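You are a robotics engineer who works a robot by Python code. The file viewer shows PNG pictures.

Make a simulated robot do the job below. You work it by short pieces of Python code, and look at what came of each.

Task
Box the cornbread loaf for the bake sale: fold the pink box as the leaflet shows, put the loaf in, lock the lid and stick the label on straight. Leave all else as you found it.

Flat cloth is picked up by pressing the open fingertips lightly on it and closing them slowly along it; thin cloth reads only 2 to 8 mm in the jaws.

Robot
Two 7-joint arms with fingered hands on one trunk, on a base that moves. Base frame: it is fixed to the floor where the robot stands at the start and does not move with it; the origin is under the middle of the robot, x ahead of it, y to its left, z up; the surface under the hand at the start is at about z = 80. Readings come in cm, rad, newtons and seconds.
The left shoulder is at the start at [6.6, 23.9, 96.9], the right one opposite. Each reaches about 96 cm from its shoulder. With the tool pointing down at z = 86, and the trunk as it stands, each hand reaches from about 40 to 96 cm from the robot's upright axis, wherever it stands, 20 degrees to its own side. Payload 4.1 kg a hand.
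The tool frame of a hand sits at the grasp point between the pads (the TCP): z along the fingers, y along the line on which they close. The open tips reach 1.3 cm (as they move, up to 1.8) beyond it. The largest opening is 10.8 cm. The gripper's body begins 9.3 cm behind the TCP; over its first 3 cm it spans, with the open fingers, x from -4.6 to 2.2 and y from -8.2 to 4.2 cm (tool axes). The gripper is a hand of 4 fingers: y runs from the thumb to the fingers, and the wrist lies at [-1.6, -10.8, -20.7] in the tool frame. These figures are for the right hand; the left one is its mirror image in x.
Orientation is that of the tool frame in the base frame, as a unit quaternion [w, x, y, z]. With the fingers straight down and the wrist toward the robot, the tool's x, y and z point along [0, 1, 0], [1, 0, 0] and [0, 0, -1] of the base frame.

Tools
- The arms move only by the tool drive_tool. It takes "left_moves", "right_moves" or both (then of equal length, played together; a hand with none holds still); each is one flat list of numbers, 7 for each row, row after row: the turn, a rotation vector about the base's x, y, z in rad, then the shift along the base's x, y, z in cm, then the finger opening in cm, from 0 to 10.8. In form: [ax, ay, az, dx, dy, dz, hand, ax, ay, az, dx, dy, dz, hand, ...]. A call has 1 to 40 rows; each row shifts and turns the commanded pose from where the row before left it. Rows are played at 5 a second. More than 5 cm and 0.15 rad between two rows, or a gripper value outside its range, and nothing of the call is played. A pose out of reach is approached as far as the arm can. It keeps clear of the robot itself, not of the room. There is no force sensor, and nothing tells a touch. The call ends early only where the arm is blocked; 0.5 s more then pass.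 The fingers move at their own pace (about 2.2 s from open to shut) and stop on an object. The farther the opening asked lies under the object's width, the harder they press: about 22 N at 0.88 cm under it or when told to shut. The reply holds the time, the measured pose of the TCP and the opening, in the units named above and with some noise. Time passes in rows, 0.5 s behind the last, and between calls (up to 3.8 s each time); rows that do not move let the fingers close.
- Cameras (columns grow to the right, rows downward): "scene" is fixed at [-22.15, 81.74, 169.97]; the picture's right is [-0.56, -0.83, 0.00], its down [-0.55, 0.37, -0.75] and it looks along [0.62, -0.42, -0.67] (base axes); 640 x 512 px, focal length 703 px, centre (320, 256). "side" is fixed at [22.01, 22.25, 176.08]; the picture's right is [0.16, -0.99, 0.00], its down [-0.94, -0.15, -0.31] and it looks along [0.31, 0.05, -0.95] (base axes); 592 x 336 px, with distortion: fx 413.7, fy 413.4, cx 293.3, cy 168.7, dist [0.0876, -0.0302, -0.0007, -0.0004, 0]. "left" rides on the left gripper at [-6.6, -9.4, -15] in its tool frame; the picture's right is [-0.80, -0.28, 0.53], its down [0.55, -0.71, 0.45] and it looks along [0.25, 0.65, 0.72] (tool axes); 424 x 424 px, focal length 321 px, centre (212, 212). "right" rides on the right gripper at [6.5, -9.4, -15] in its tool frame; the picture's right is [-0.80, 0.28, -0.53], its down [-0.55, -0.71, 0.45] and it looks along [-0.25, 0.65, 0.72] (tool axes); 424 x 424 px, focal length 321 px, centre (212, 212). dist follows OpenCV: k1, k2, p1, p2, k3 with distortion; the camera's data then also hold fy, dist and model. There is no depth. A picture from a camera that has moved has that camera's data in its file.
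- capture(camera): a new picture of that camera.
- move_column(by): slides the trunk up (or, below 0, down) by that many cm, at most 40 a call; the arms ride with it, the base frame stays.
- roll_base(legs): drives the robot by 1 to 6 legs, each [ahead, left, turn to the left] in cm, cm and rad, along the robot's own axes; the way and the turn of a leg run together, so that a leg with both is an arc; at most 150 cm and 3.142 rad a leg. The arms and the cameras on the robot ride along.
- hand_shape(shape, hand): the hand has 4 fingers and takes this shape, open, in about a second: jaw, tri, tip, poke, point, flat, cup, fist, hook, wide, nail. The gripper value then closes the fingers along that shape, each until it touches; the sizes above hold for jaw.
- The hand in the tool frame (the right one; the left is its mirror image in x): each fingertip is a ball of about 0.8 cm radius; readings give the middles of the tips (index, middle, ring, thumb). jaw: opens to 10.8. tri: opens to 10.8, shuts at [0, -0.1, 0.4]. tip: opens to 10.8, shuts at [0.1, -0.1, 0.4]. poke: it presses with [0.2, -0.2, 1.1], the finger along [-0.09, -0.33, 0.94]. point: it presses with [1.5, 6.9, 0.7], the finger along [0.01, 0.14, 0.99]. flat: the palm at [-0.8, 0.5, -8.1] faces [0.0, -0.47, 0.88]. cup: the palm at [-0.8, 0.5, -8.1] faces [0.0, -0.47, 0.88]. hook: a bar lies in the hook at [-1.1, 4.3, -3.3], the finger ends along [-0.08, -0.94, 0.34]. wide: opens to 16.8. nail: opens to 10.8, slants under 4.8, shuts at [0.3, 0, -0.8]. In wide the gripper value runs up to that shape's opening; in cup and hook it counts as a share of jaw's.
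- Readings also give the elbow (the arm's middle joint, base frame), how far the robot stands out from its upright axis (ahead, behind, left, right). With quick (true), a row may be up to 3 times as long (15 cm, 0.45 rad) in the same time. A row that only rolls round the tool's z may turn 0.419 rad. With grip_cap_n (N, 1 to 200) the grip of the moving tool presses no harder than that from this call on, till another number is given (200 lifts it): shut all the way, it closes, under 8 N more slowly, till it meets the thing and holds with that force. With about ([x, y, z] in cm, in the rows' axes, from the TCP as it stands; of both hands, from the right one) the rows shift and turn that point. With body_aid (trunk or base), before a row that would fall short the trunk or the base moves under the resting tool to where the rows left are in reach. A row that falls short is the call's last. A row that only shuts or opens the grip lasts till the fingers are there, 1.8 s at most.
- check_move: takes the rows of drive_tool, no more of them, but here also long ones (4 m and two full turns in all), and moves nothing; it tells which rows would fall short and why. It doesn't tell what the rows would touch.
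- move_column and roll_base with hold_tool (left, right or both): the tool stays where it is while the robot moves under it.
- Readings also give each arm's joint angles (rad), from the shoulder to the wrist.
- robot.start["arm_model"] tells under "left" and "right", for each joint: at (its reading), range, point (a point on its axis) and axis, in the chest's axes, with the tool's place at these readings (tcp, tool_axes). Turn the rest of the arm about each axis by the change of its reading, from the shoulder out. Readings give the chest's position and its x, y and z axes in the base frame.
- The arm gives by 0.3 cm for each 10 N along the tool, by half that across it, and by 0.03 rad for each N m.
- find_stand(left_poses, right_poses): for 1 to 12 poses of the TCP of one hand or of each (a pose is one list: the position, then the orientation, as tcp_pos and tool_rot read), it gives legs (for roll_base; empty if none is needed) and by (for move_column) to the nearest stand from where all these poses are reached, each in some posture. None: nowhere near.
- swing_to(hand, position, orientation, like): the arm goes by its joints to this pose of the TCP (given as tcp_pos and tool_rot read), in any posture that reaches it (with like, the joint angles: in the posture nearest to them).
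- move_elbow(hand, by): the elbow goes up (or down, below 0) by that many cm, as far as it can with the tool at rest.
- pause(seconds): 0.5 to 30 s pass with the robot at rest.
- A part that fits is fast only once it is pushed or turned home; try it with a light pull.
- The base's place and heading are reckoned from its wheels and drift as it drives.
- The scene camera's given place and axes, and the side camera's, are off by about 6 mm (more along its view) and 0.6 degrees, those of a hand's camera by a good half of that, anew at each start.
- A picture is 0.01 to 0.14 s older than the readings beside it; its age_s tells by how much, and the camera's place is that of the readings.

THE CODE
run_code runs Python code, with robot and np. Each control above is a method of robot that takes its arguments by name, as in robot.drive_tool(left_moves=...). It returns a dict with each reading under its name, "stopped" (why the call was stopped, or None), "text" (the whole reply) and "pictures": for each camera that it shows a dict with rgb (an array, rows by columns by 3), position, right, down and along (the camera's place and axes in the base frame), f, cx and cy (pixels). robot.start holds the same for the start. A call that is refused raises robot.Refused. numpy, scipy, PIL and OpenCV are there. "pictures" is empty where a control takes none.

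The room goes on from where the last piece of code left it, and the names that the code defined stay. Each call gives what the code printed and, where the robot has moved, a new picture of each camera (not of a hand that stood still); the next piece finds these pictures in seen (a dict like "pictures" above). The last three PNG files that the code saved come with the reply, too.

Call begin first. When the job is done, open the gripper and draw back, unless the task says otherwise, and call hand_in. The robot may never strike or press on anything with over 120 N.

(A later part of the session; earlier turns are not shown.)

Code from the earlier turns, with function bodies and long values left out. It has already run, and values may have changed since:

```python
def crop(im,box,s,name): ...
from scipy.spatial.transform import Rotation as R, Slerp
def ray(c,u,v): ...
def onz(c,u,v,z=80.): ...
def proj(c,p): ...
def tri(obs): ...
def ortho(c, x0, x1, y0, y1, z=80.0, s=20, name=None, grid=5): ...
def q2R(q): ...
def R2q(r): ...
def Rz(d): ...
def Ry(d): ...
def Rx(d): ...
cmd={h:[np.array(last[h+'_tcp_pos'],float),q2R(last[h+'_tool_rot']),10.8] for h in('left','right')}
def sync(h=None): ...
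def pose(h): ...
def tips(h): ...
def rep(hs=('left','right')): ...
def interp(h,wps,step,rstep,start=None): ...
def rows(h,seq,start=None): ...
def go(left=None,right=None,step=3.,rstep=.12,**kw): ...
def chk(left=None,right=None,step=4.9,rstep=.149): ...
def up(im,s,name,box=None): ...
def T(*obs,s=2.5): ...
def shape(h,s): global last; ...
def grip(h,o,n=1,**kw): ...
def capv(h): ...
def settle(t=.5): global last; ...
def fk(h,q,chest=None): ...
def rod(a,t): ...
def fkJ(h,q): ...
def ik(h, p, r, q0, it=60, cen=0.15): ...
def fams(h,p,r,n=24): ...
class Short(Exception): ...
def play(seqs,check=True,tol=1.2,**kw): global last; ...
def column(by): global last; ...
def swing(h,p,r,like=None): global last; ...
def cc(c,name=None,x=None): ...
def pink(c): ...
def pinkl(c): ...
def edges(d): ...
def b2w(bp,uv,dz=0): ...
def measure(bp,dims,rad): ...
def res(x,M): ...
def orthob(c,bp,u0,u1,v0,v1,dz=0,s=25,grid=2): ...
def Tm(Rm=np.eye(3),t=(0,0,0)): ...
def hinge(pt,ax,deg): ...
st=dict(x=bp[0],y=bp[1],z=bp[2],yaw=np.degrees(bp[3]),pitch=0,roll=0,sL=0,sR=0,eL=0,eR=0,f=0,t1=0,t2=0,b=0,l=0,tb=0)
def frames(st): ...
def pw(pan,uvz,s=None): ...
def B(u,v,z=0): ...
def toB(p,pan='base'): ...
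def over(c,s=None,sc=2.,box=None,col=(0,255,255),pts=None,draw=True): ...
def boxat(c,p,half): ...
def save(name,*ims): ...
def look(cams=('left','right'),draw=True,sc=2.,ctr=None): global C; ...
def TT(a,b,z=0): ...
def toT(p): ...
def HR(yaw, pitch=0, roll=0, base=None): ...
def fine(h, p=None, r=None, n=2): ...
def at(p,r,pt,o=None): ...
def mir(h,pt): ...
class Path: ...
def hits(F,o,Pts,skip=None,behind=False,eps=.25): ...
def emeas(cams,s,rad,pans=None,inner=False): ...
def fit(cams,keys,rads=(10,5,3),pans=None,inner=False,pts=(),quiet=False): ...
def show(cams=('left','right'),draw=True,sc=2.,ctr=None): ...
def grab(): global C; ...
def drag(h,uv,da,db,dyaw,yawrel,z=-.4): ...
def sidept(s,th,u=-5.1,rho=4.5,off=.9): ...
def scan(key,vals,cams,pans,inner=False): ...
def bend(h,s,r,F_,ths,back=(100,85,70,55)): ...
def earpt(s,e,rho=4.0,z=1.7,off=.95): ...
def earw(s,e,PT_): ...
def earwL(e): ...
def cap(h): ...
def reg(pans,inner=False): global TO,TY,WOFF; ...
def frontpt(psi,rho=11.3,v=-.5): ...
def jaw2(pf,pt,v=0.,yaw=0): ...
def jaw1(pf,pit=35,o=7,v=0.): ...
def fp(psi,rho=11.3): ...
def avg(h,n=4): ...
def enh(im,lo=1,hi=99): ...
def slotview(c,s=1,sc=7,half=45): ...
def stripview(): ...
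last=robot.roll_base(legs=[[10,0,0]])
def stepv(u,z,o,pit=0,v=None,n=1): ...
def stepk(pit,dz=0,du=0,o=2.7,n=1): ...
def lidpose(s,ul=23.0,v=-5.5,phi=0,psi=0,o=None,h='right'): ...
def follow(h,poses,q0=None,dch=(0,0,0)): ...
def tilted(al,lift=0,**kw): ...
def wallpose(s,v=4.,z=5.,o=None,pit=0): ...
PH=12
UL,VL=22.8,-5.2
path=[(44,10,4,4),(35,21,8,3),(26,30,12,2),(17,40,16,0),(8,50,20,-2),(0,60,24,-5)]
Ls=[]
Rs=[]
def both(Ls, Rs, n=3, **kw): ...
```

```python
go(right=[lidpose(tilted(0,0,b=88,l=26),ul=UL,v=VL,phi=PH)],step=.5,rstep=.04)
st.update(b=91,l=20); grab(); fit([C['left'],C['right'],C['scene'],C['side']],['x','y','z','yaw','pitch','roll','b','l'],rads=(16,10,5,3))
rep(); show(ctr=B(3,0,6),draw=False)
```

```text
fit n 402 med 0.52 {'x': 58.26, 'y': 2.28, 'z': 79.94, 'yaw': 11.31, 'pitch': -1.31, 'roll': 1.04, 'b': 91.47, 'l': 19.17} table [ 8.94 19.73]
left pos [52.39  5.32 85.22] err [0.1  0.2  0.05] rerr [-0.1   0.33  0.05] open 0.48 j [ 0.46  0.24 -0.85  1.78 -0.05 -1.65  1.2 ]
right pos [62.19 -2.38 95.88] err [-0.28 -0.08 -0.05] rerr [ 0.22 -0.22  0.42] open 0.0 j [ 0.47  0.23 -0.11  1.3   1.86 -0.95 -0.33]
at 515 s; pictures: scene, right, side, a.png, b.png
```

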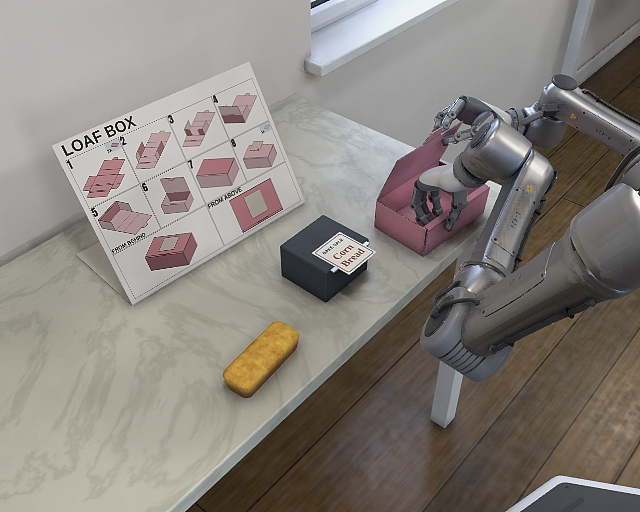

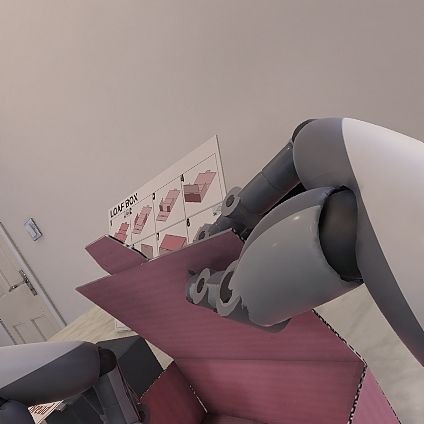

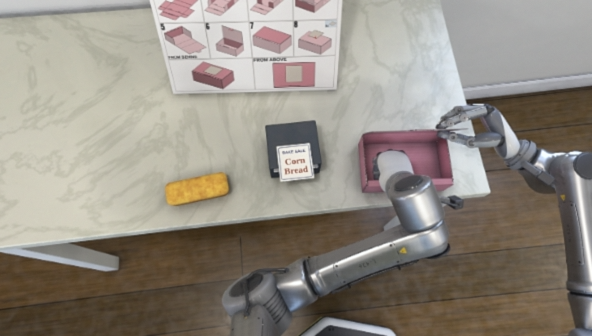

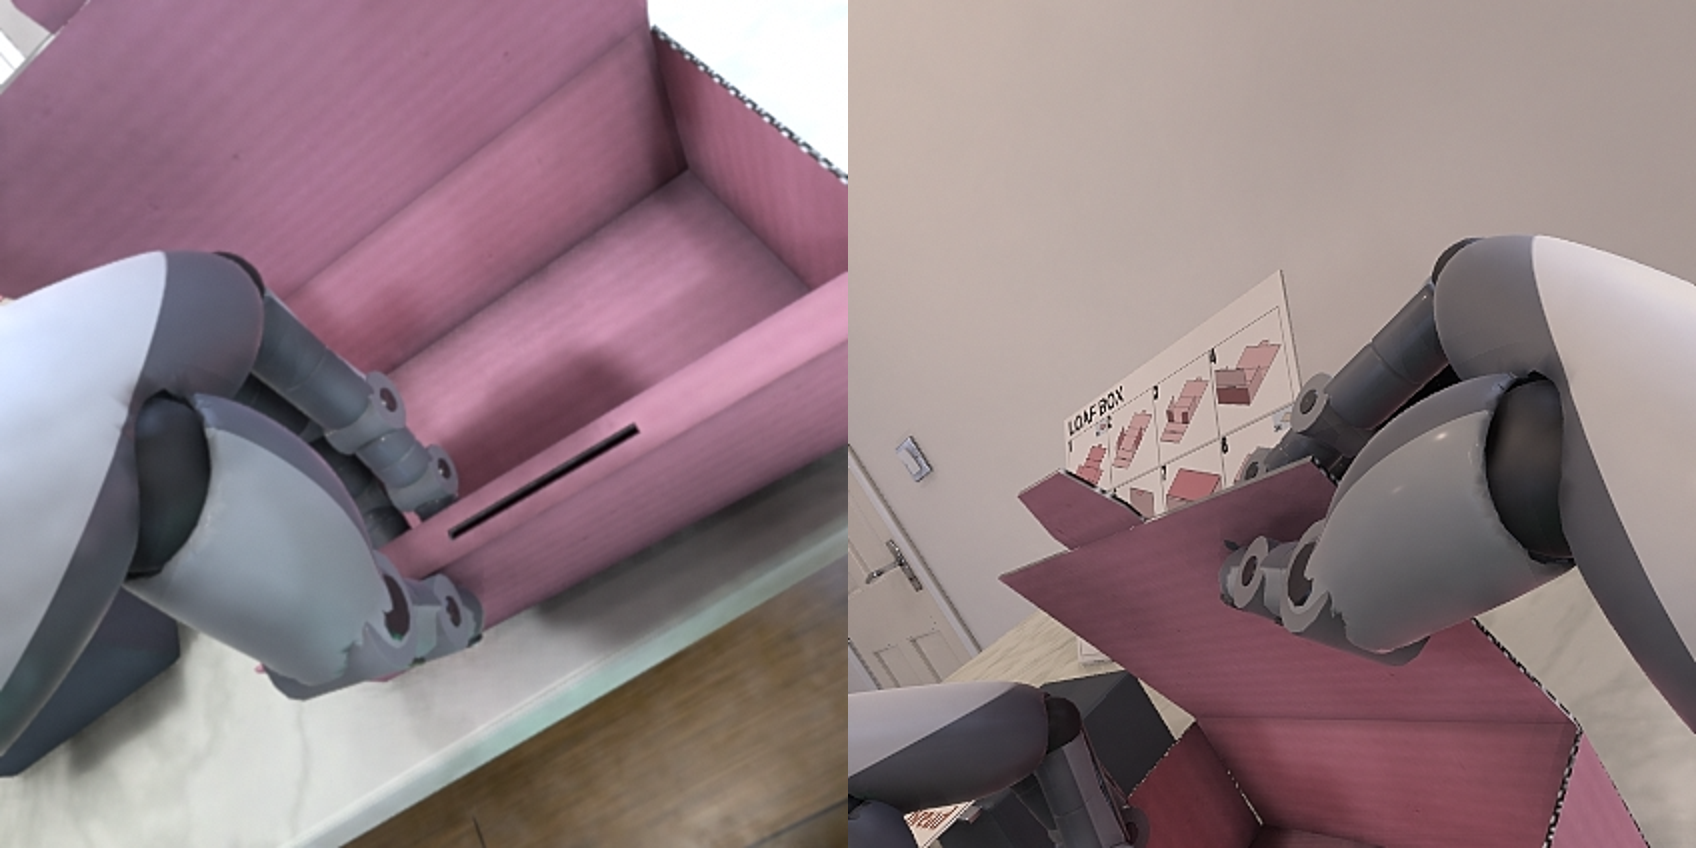

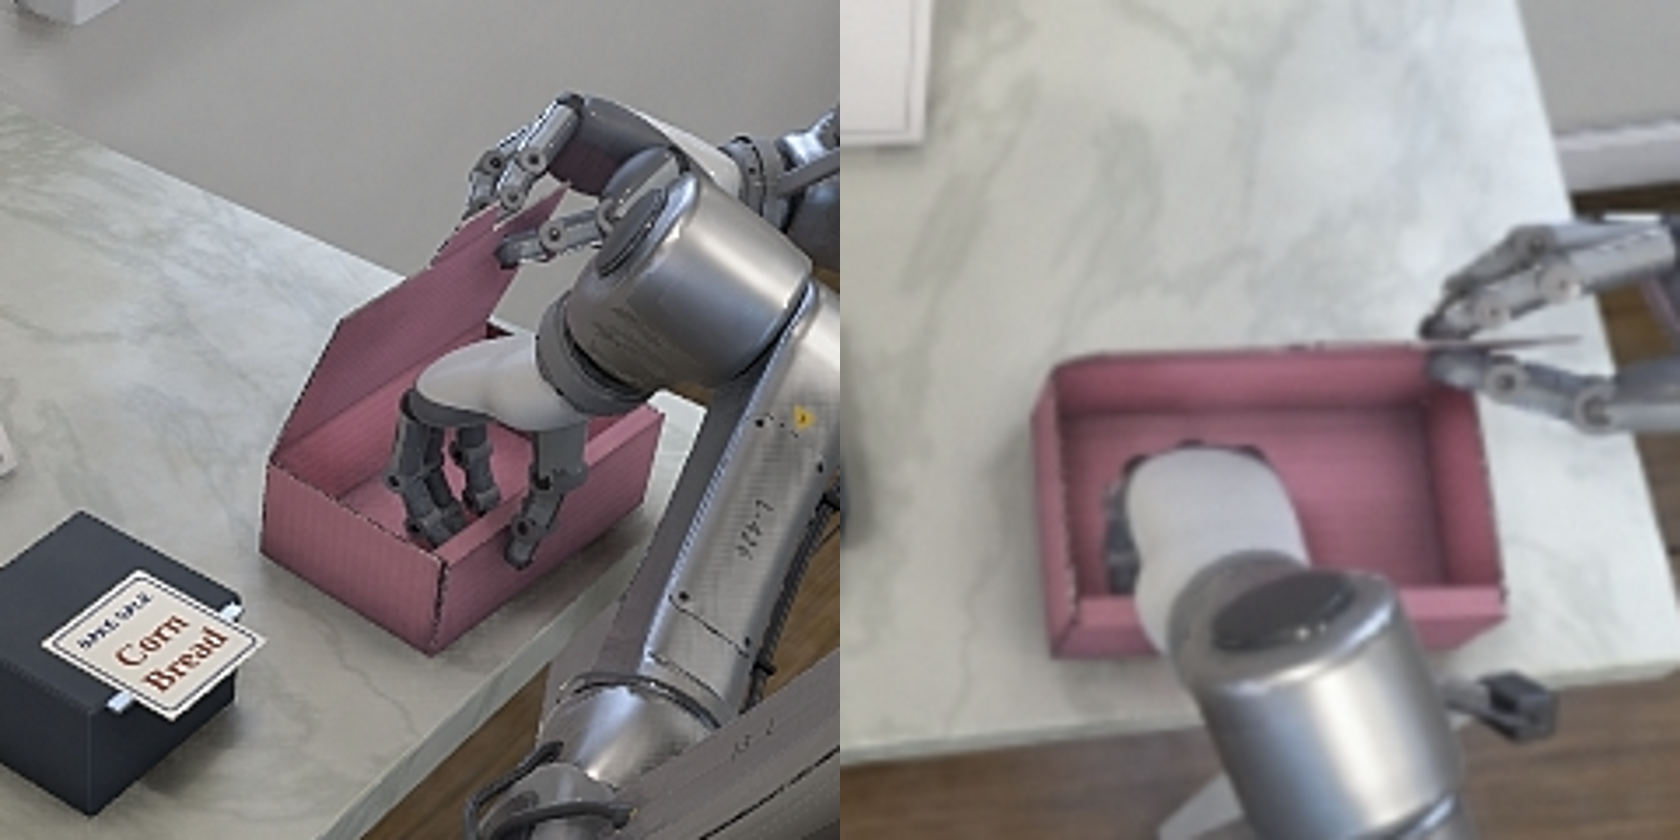

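```python
go(right=[lidpose(tilted(0,0,b=b_,l=l_),ul=UL,v=VL,phi=PH) for b_,l_ in [(80,22),(70,16),(62,12),(57,10)]],step=.8,rstep=.06)
go(left=[wallpose(tilted(0,0),pit=0)],rstep=.03)
grip('left',4,2)
go(left=[wallpose(tilted(0,0),z=13,o=4)],step=1.5)
st.update(tilted(0,0,b=60,l=5)); grab(); fit([C['left'],C['right'],C['scene'],C['side']],['x','y','z','yaw','pitch','roll','b','l'],rads=(16,10,5,3))
shape('left','tip'); grip('left',6,2); print(last['left_fingertips'])
rep(); show(ctr=B(6,0,6))
```

```text
fit n 485 med 0.62 {'x': 58.61, 'y': 2.43, 'z': 80.1, 'yaw': 12.99, 'pitch': -1.95, 'roll': 0.22, 'b': 60.42, 'l': 2.25} table [ 9.31 19.78]
[[0.0, 3.73, 0.39], [1.0, -0.39, -5.09], [2.76, -0.81, -5.96], [0.41, -3.84, 0.4]]
left pos [52.31  5.25 93.25] err [0.02 0.13 0.08] rerr [-0.18  0.14  0.12] open 5.96 j [ 0.53  0.24 -0.83  1.94 -0.05 -1.84  1.17]
right pos [73.39  0.04 94.62] err [-0.04 -0.21 -0.21] rerr [ 0.36 -0.01  0.12] open 0.0 j [ 0.98  0.23 -0.34  0.64  1.67 -1.02  0.41]
at 528 s; pictures: scene, right, left, side, a.png, b.png
```

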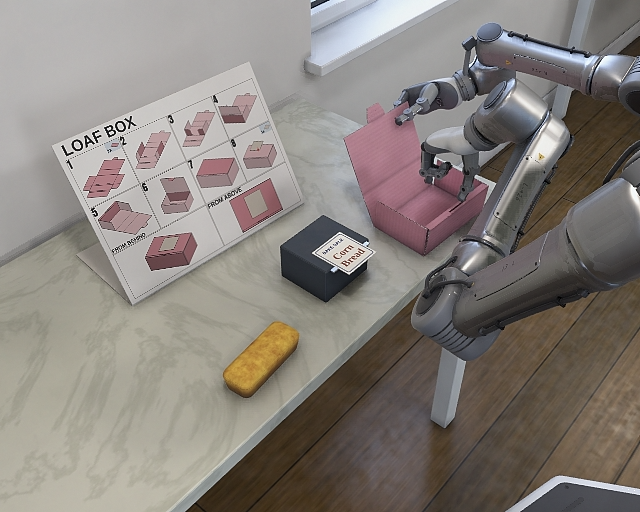

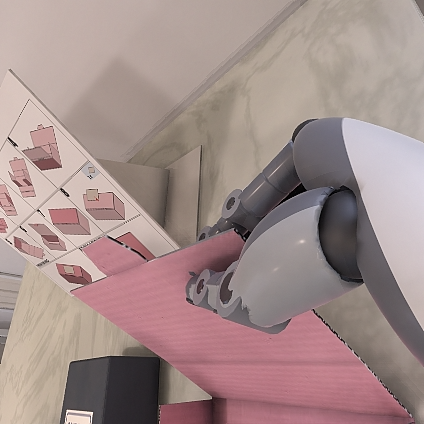

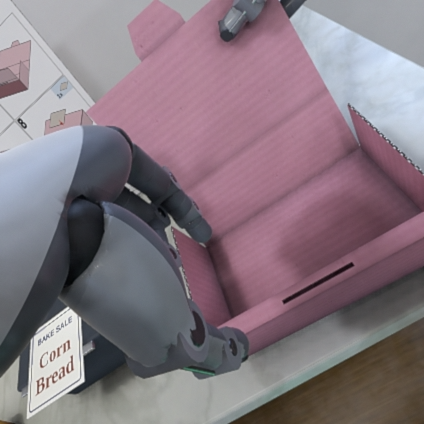

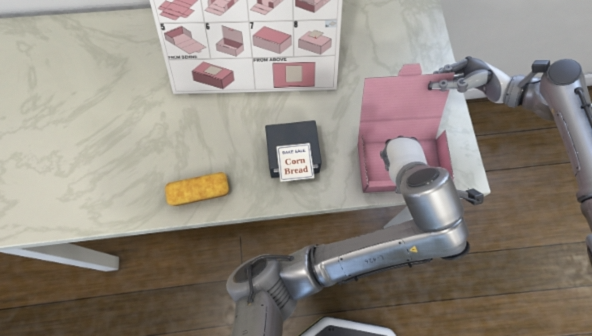

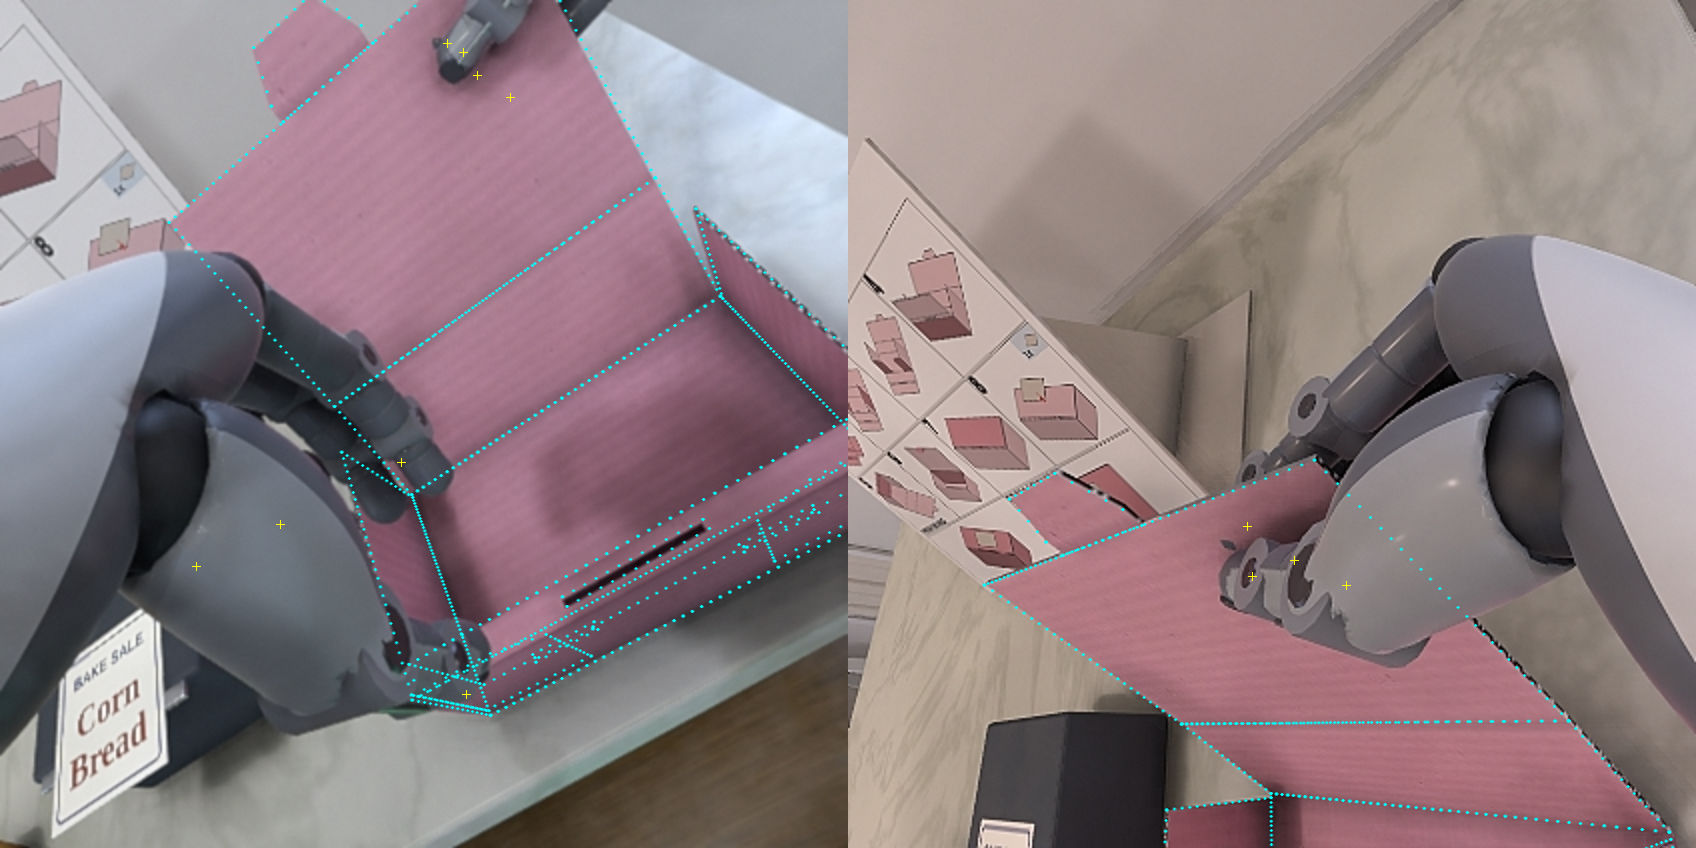

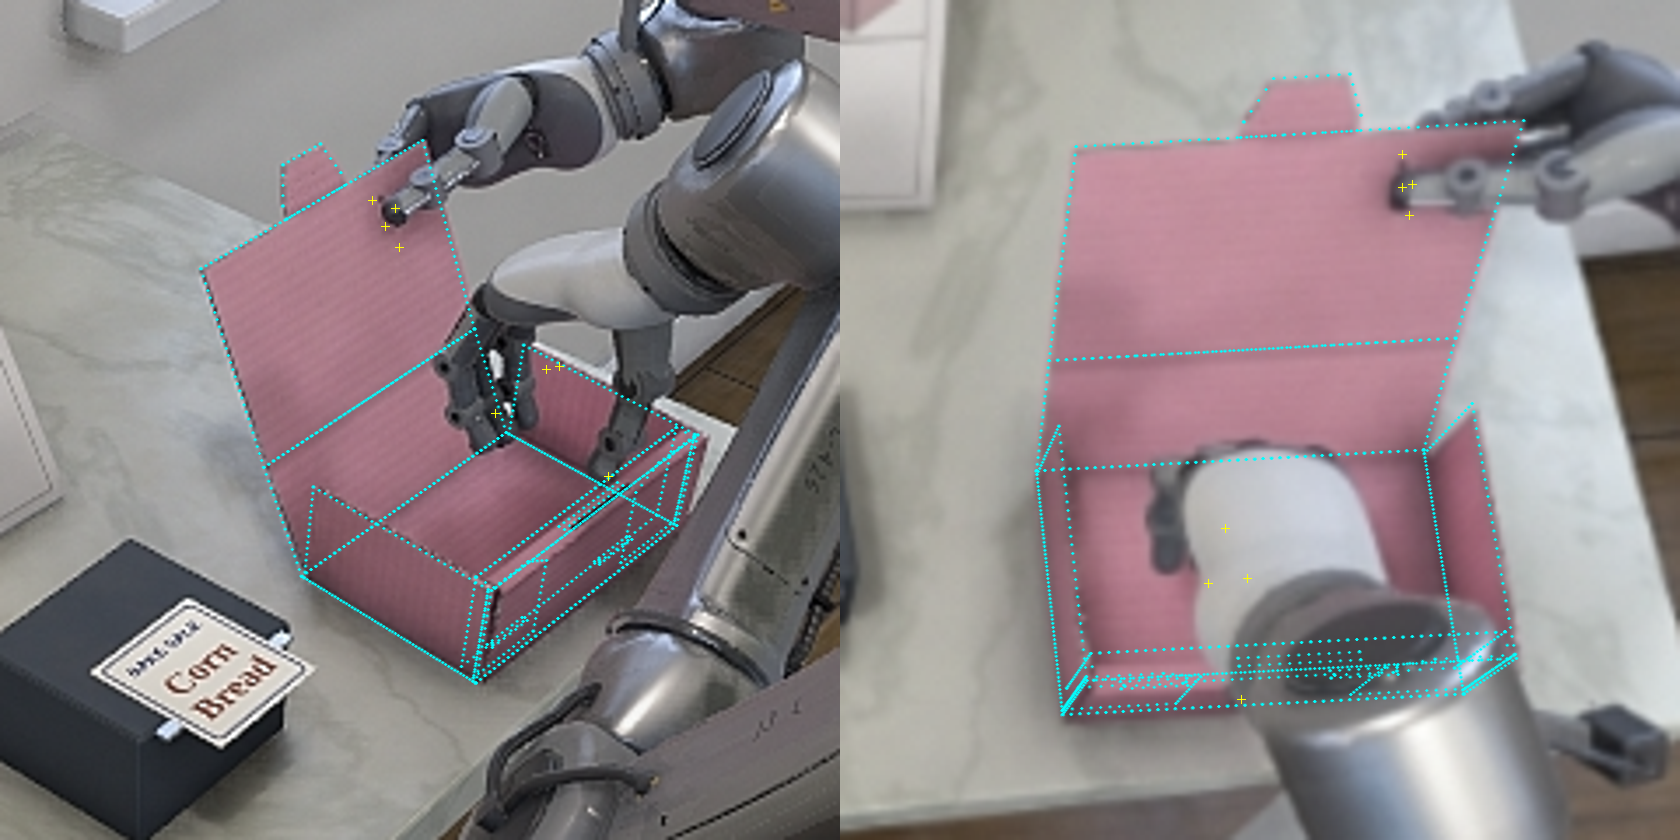

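```python
IL=np.array([0,3.73,.39]); SL=dict(st)
def tabpose(ang,rr=1.95,off=.9,pit=0,v=0.,s=None):
    s=dict(s or SL,tb=ang); return at(pw('tab',(25.03+rr,v,-off),s),HR(0,pit),IL,6.)
w0=tabpose(0,off=1.8,pit=-3)
wp=[(B(-2,3,20),HR(0,10),6.),(w0[0]+[0,0,6],HR(0,0),6.),w0]
o=follow('left',wp+[tabpose(a_,pit=0) for a_ in (0,45,90,130)]); print([(round(e,3),round(m,2)) for q,e,m,el in o])
grip('right',0,1,grip_cap_n=200)
go(left=wp[:2],step=2.5); fine('left'); go(left=wp[2:],step=1.5)
go(left=[tabpose(a_,pit=-3+a_/15) for a_ in range(0,51,10)],step=.4)
st['tb']=50; grab(); fit([C['left'],C['right'],C['scene'],C['side']],['x','y','z','yaw','pitch','roll','b','l','tb'],rads=(10,5,3))
rep(); show(ctr=B(8,0,8))
```

```text
[(np.float64(0.0), np.float64(0.17)), (np.float64(0.0), np.float64(0.41)), (np.float64(0.0), np.float64(0.59)), (np.float64(0.0), np.float64(0.65)), (np.float64(0.0), np.float64(0.68)), (np.float64(0.0), np.float64(0.7)), (np.float64(0.0), np.float64(0.71))]
fit n 302 med 0.55 {'x': 59.09, 'y': 1.03, 'z': 80.08, 'yaw': 19.18, 'pitch': -1.12, 'roll': 0.15, 'b': 59.98, 'l': 9.5, 'tb': 16.65} table [ 9.38 18.3 ]
left pos [69.1   4.81 99.74] err [-0.08  0.02  0.11] rerr [-0.13  0.07  0.33] open 6.29 j [ 0.9   0.23 -0.72  1.45  0.2  -1.63  1.11]
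right pos [73.42  0.09 94.8 ] err [-0.01 -0.16 -0.03] rerr [ 0.27 -0.02  0.25] open 0.0 j [ 0.98  0.23 -0.34  0.64  1.67 -1.02  0.41]
at 537 s; pictures: scene, left, side, a.png, b.png
```

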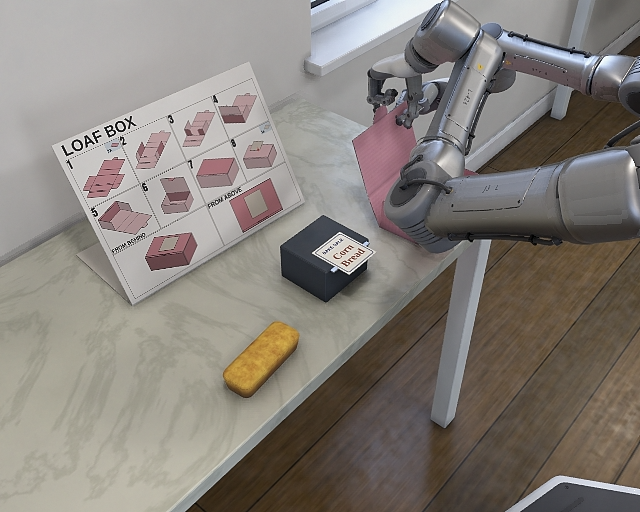

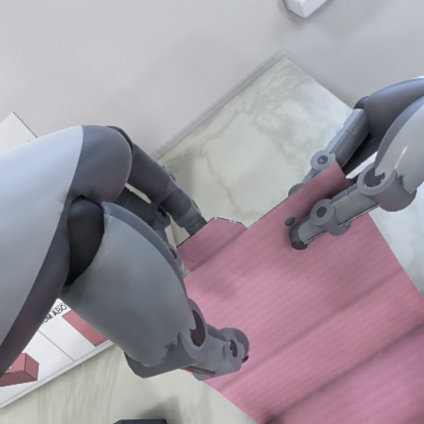

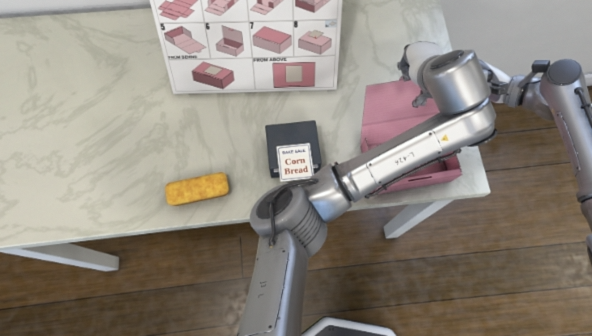

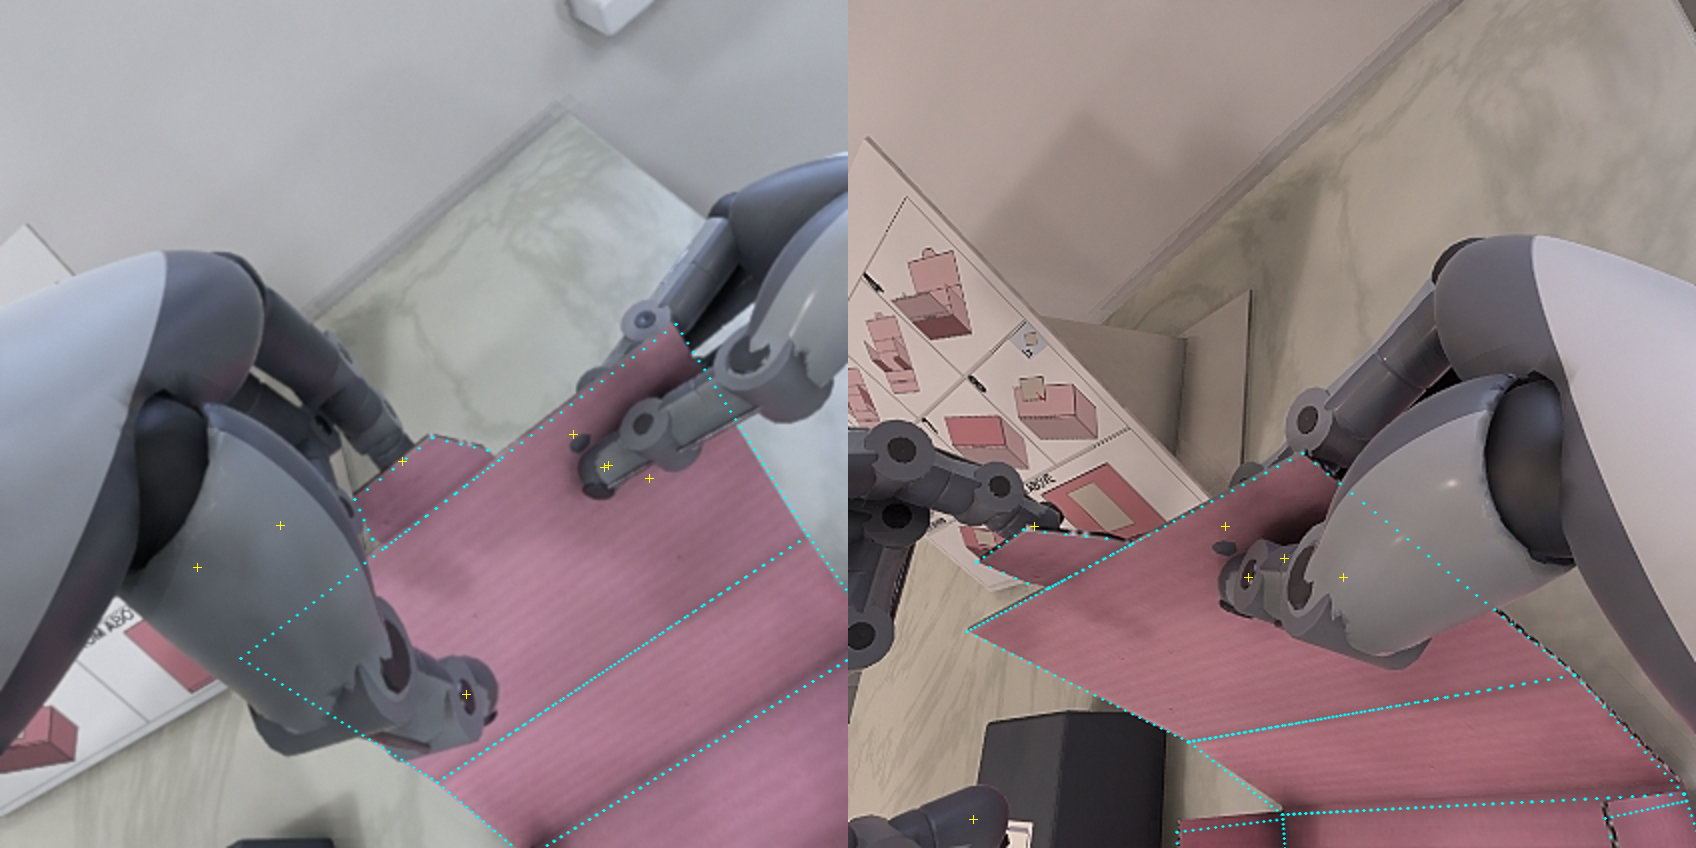

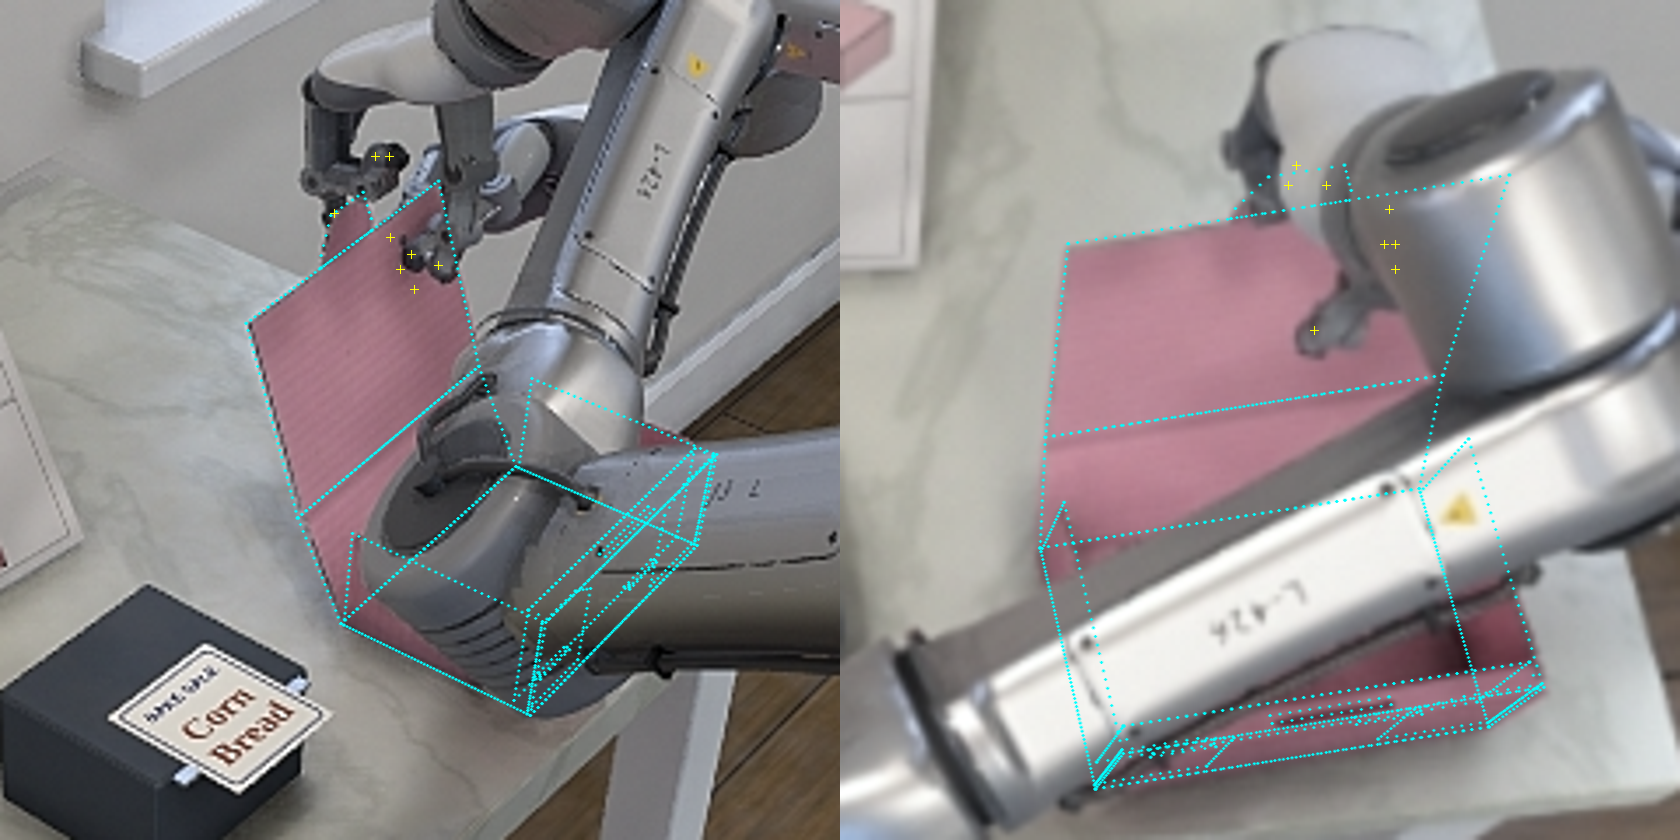

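```python
ALLK=['x','y','z','yaw','pitch','roll','b','l','tb']
YW=SL['yaw']
def tabpose(ang,rr=1.8,off=.9,pit=0,v=-.4,s=None):
    s=dict(s or st,tb=ang); return at(pw('tab',(25.03+rr,v,-off),s),HR(0,pit,base=YW+3),IL,6.)
def tiprel():
    F=frames(st)['lid']; q=np.linalg.inv(F)@np.r_[tips('left')[0],1]; d=q[[0,2]]-[25.03,0]; L=np.linalg.norm(d)
    return dict(v=round(q[1],2),rr=round(np.sqrt(max(L*L-.8,0)),2),ang=round(np.degrees(np.arctan2(d[1],d[0])+np.arcsin(min(1,.9/L))),1))
print(tiprel(), last['left_elbow'])
ims=[]
for i in range(2):
    t0=st['tb']; go(left=[tabpose(t0+d_) for d_ in (8,16,24)],step=.3)
    st['tb']=t0+16; grab(); fit([C['left'],C['right'],C['scene'],C['side']],ALLK,rads=(12,6,3)); print(tiprel())
    ims.append(over(C['right'],sc=4,box=(20,190,230,340),pts=tips('left')))
save('c.png',*ims); show(ctr=B(8,0,8))
```

```text
{'v': np.float64(-0.06), 'rr': np.float64(1.91), 'ang': np.float64(17.4)} [34.48, 25.58, 108.41]
fit n 305 med 0.35 {'x': 58.6, 'y': 0.41, 'z': 80.12, 'yaw': 22.18, 'pitch': -2.6, 'roll': 1.56, 'b': 59.01, 'l': 5.54, 'tb': 44.83} table [ 8.75 17.85]
{'v': np.float64(-0.32), 'rr': np.float64(1.82), 'ang': np.float64(45.5)}
fit n 298 med 0.45 {'x': 58.54, 'y': 0.1, 'z': 80.01, 'yaw': 21.9, 'pitch': -2.16, 'roll': 0.05, 'b': 61.08, 'l': 0.98, 'tb': 76.08} table [ 8.6  17.56]
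{'v': np.float64(-0.67), 'rr': np.float64(2.23), 'ang': np.float64(68.2)}
at 540 s; pictures: scene, left, side, c.png, a.png, b.png
```

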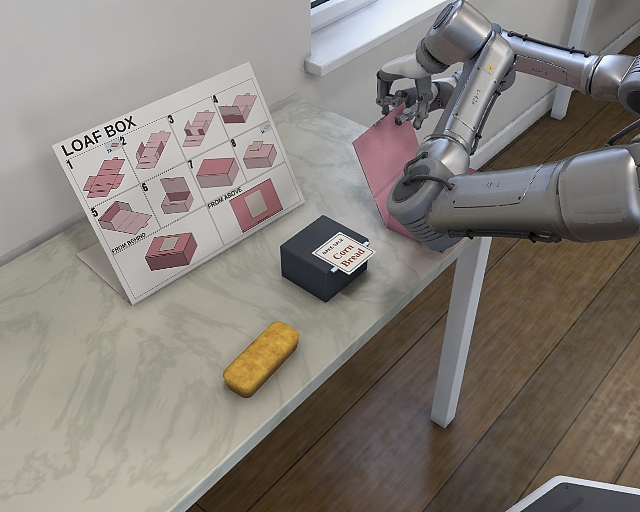

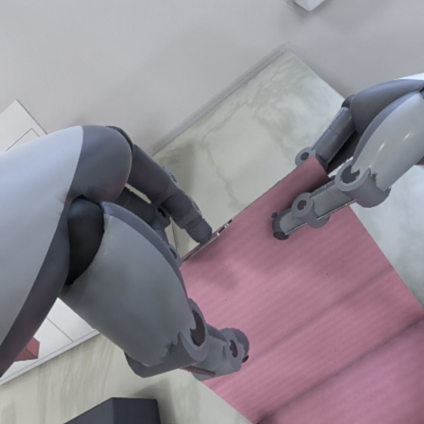

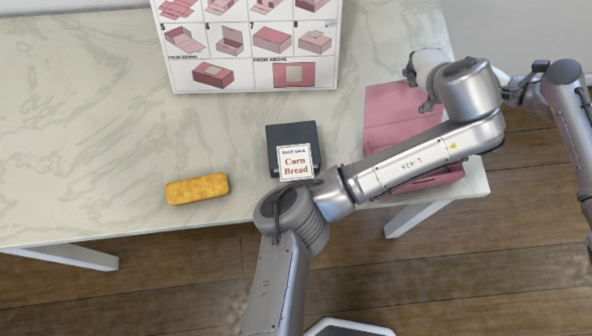

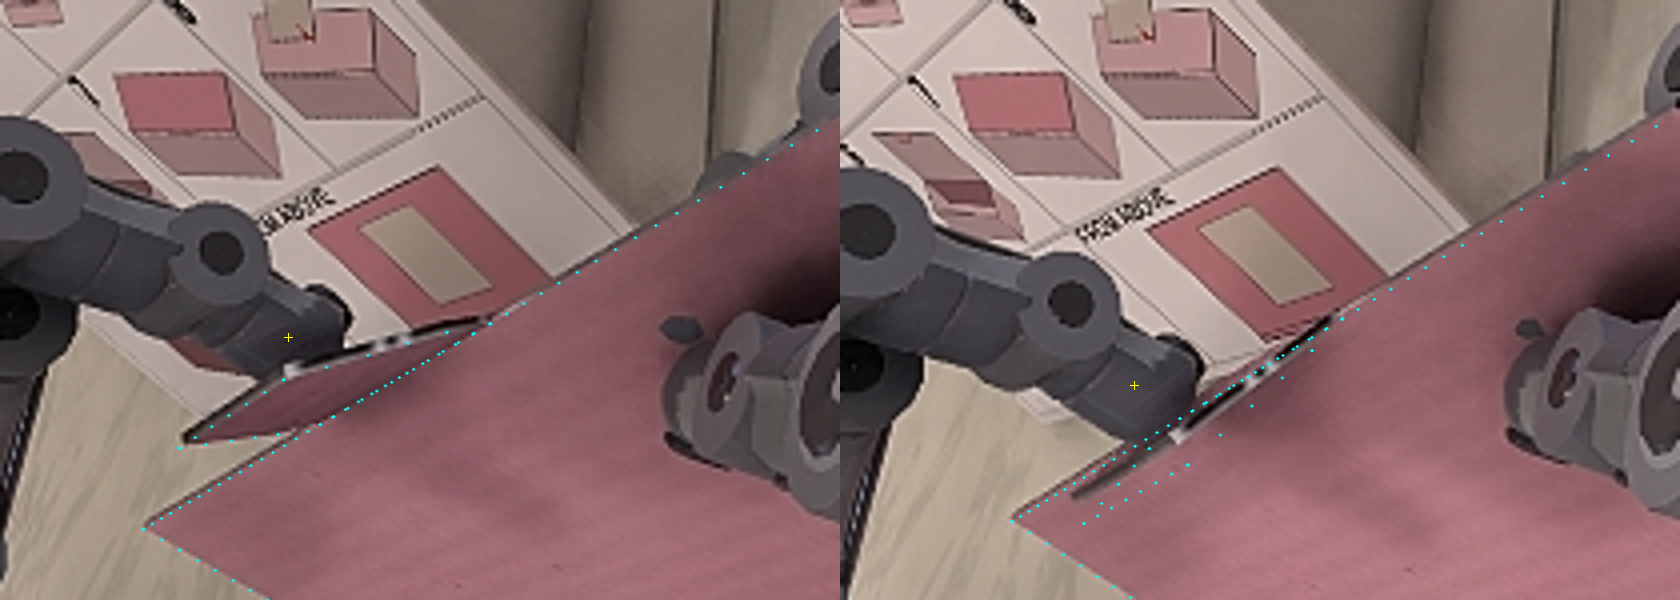

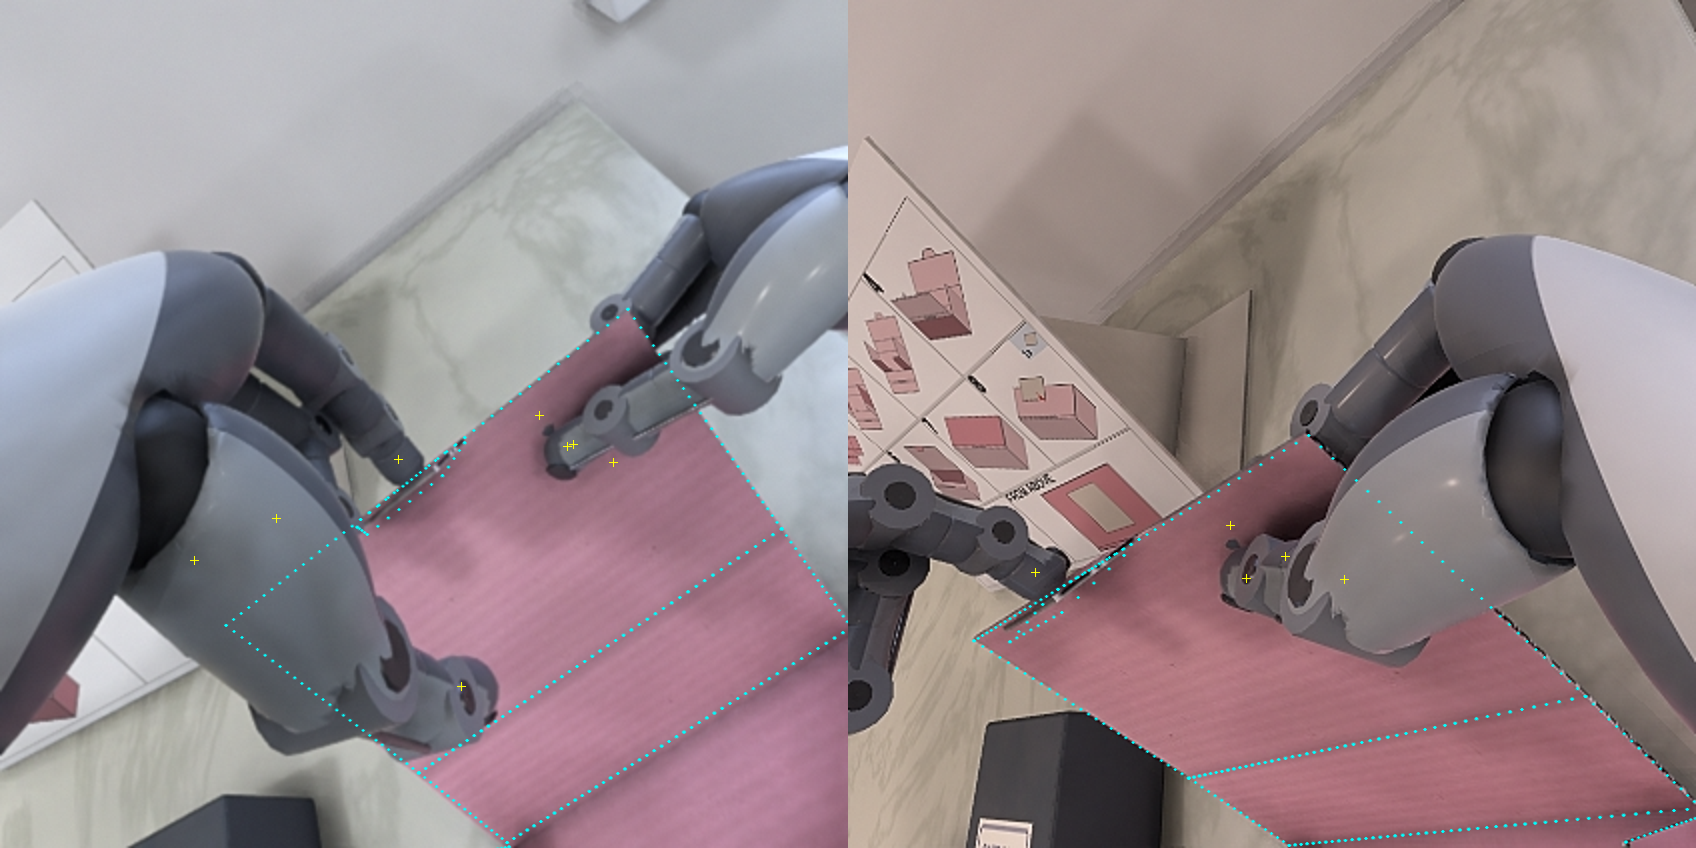

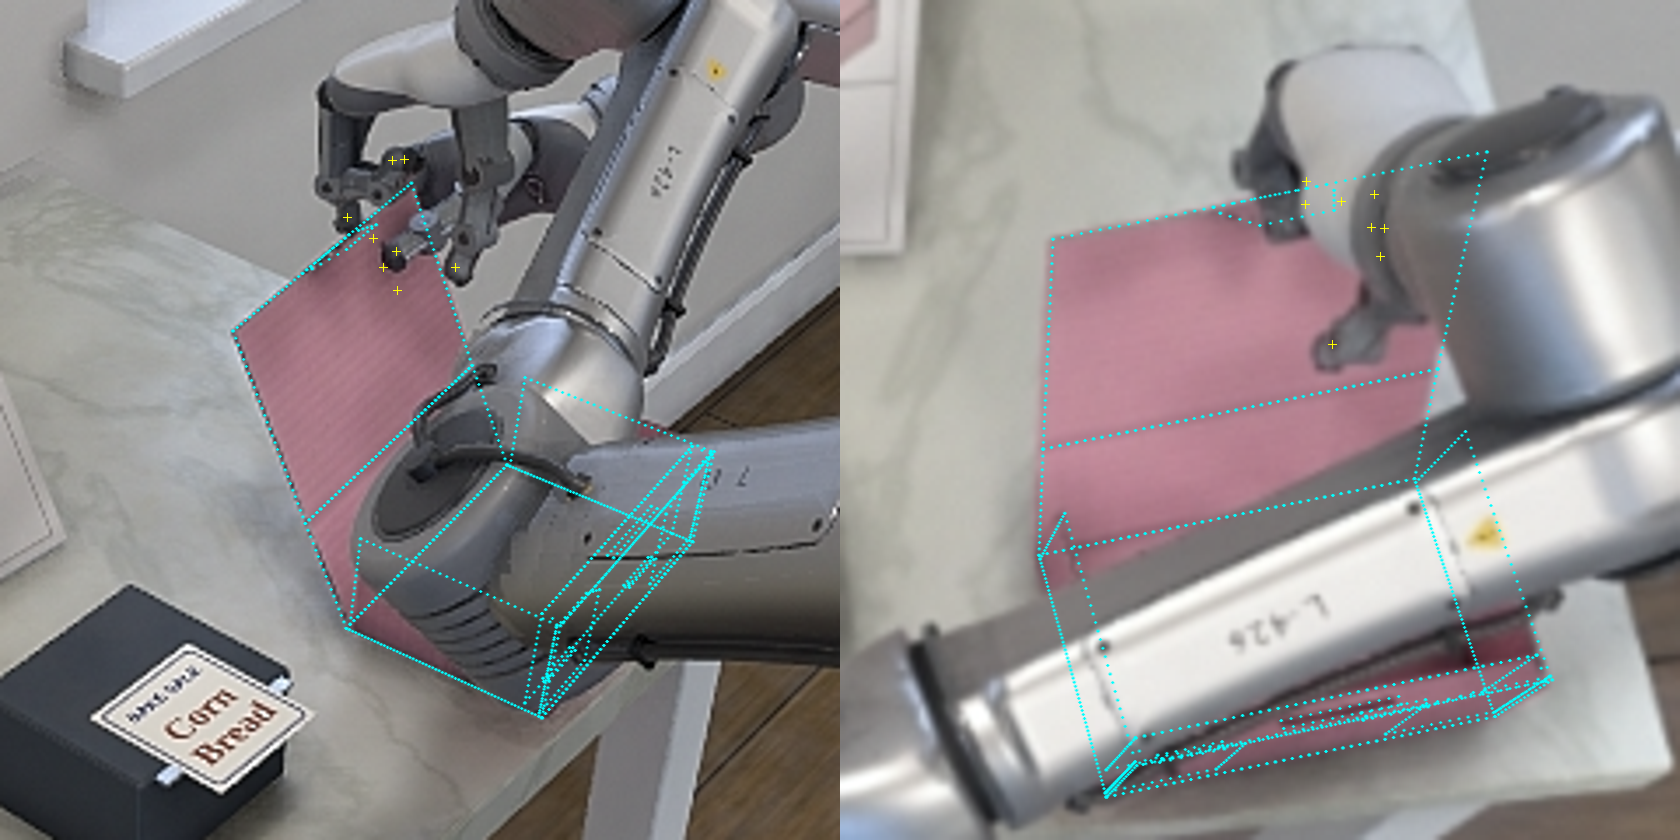

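```python
ims=[]
st['tb']=66
for i in range(3):
    t0=tiprel()['ang']; go(left=[tabpose(t0+d_,rr=1.7) for d_ in (8,16)],step=.3)
    st['tb']=t0+14; grab(); fit([C['left'],C['right'],C['scene'],C['side']],ALLK[:-1],rads=(12,6,3),pans=['base','back','lid','sideL','sideR','front']); print(tiprel()); st['tb']=tiprel()['ang']
    ims.append(over(C['right'],sc=4,box=(20,220,170,370),pts=tips('left')))
save('c.png',*ims); show(ctr=B(8,0,8))
```

```text
fit n 290 med 0.63 {'x': 58.91, 'y': 0.95, 'z': 80.15, 'yaw': 18.76, 'pitch': 0.17, 'roll': -0.48, 'b': 61.96, 'l': 5.88} table [ 9.19 18.27]
{'v': np.float64(-0.51), 'rr': np.float64(1.72), 'ang': np.float64(86.0)}
fit n 263 med 0.42 {'x': 58.56, 'y': 0.71, 'z': 80.1, 'yaw': 18.59, 'pitch': -0.79, 'roll': -0.98, 'b': 60.5, 'l': 4.62} table [ 8.79 18.14]
{'v': np.float64(-0.33), 'rr': np.float64(1.63), 'ang': np.float64(99.3)}
fit n 263 med 0.65 {'x': 58.55, 'y': 0.68, 'z': 80.35, 'yaw': 18.16, 'pitch': 0.07, 'roll': -1.59, 'b': 59.36, 'l': 7.11} table [ 8.77 18.11]
{'v': np.float64(-0.46), 'rr': np.float64(1.91), 'ang': np.float64(111.3)}
at 543 s; pictures: scene, left, side, c.png, a.png, b.png
```

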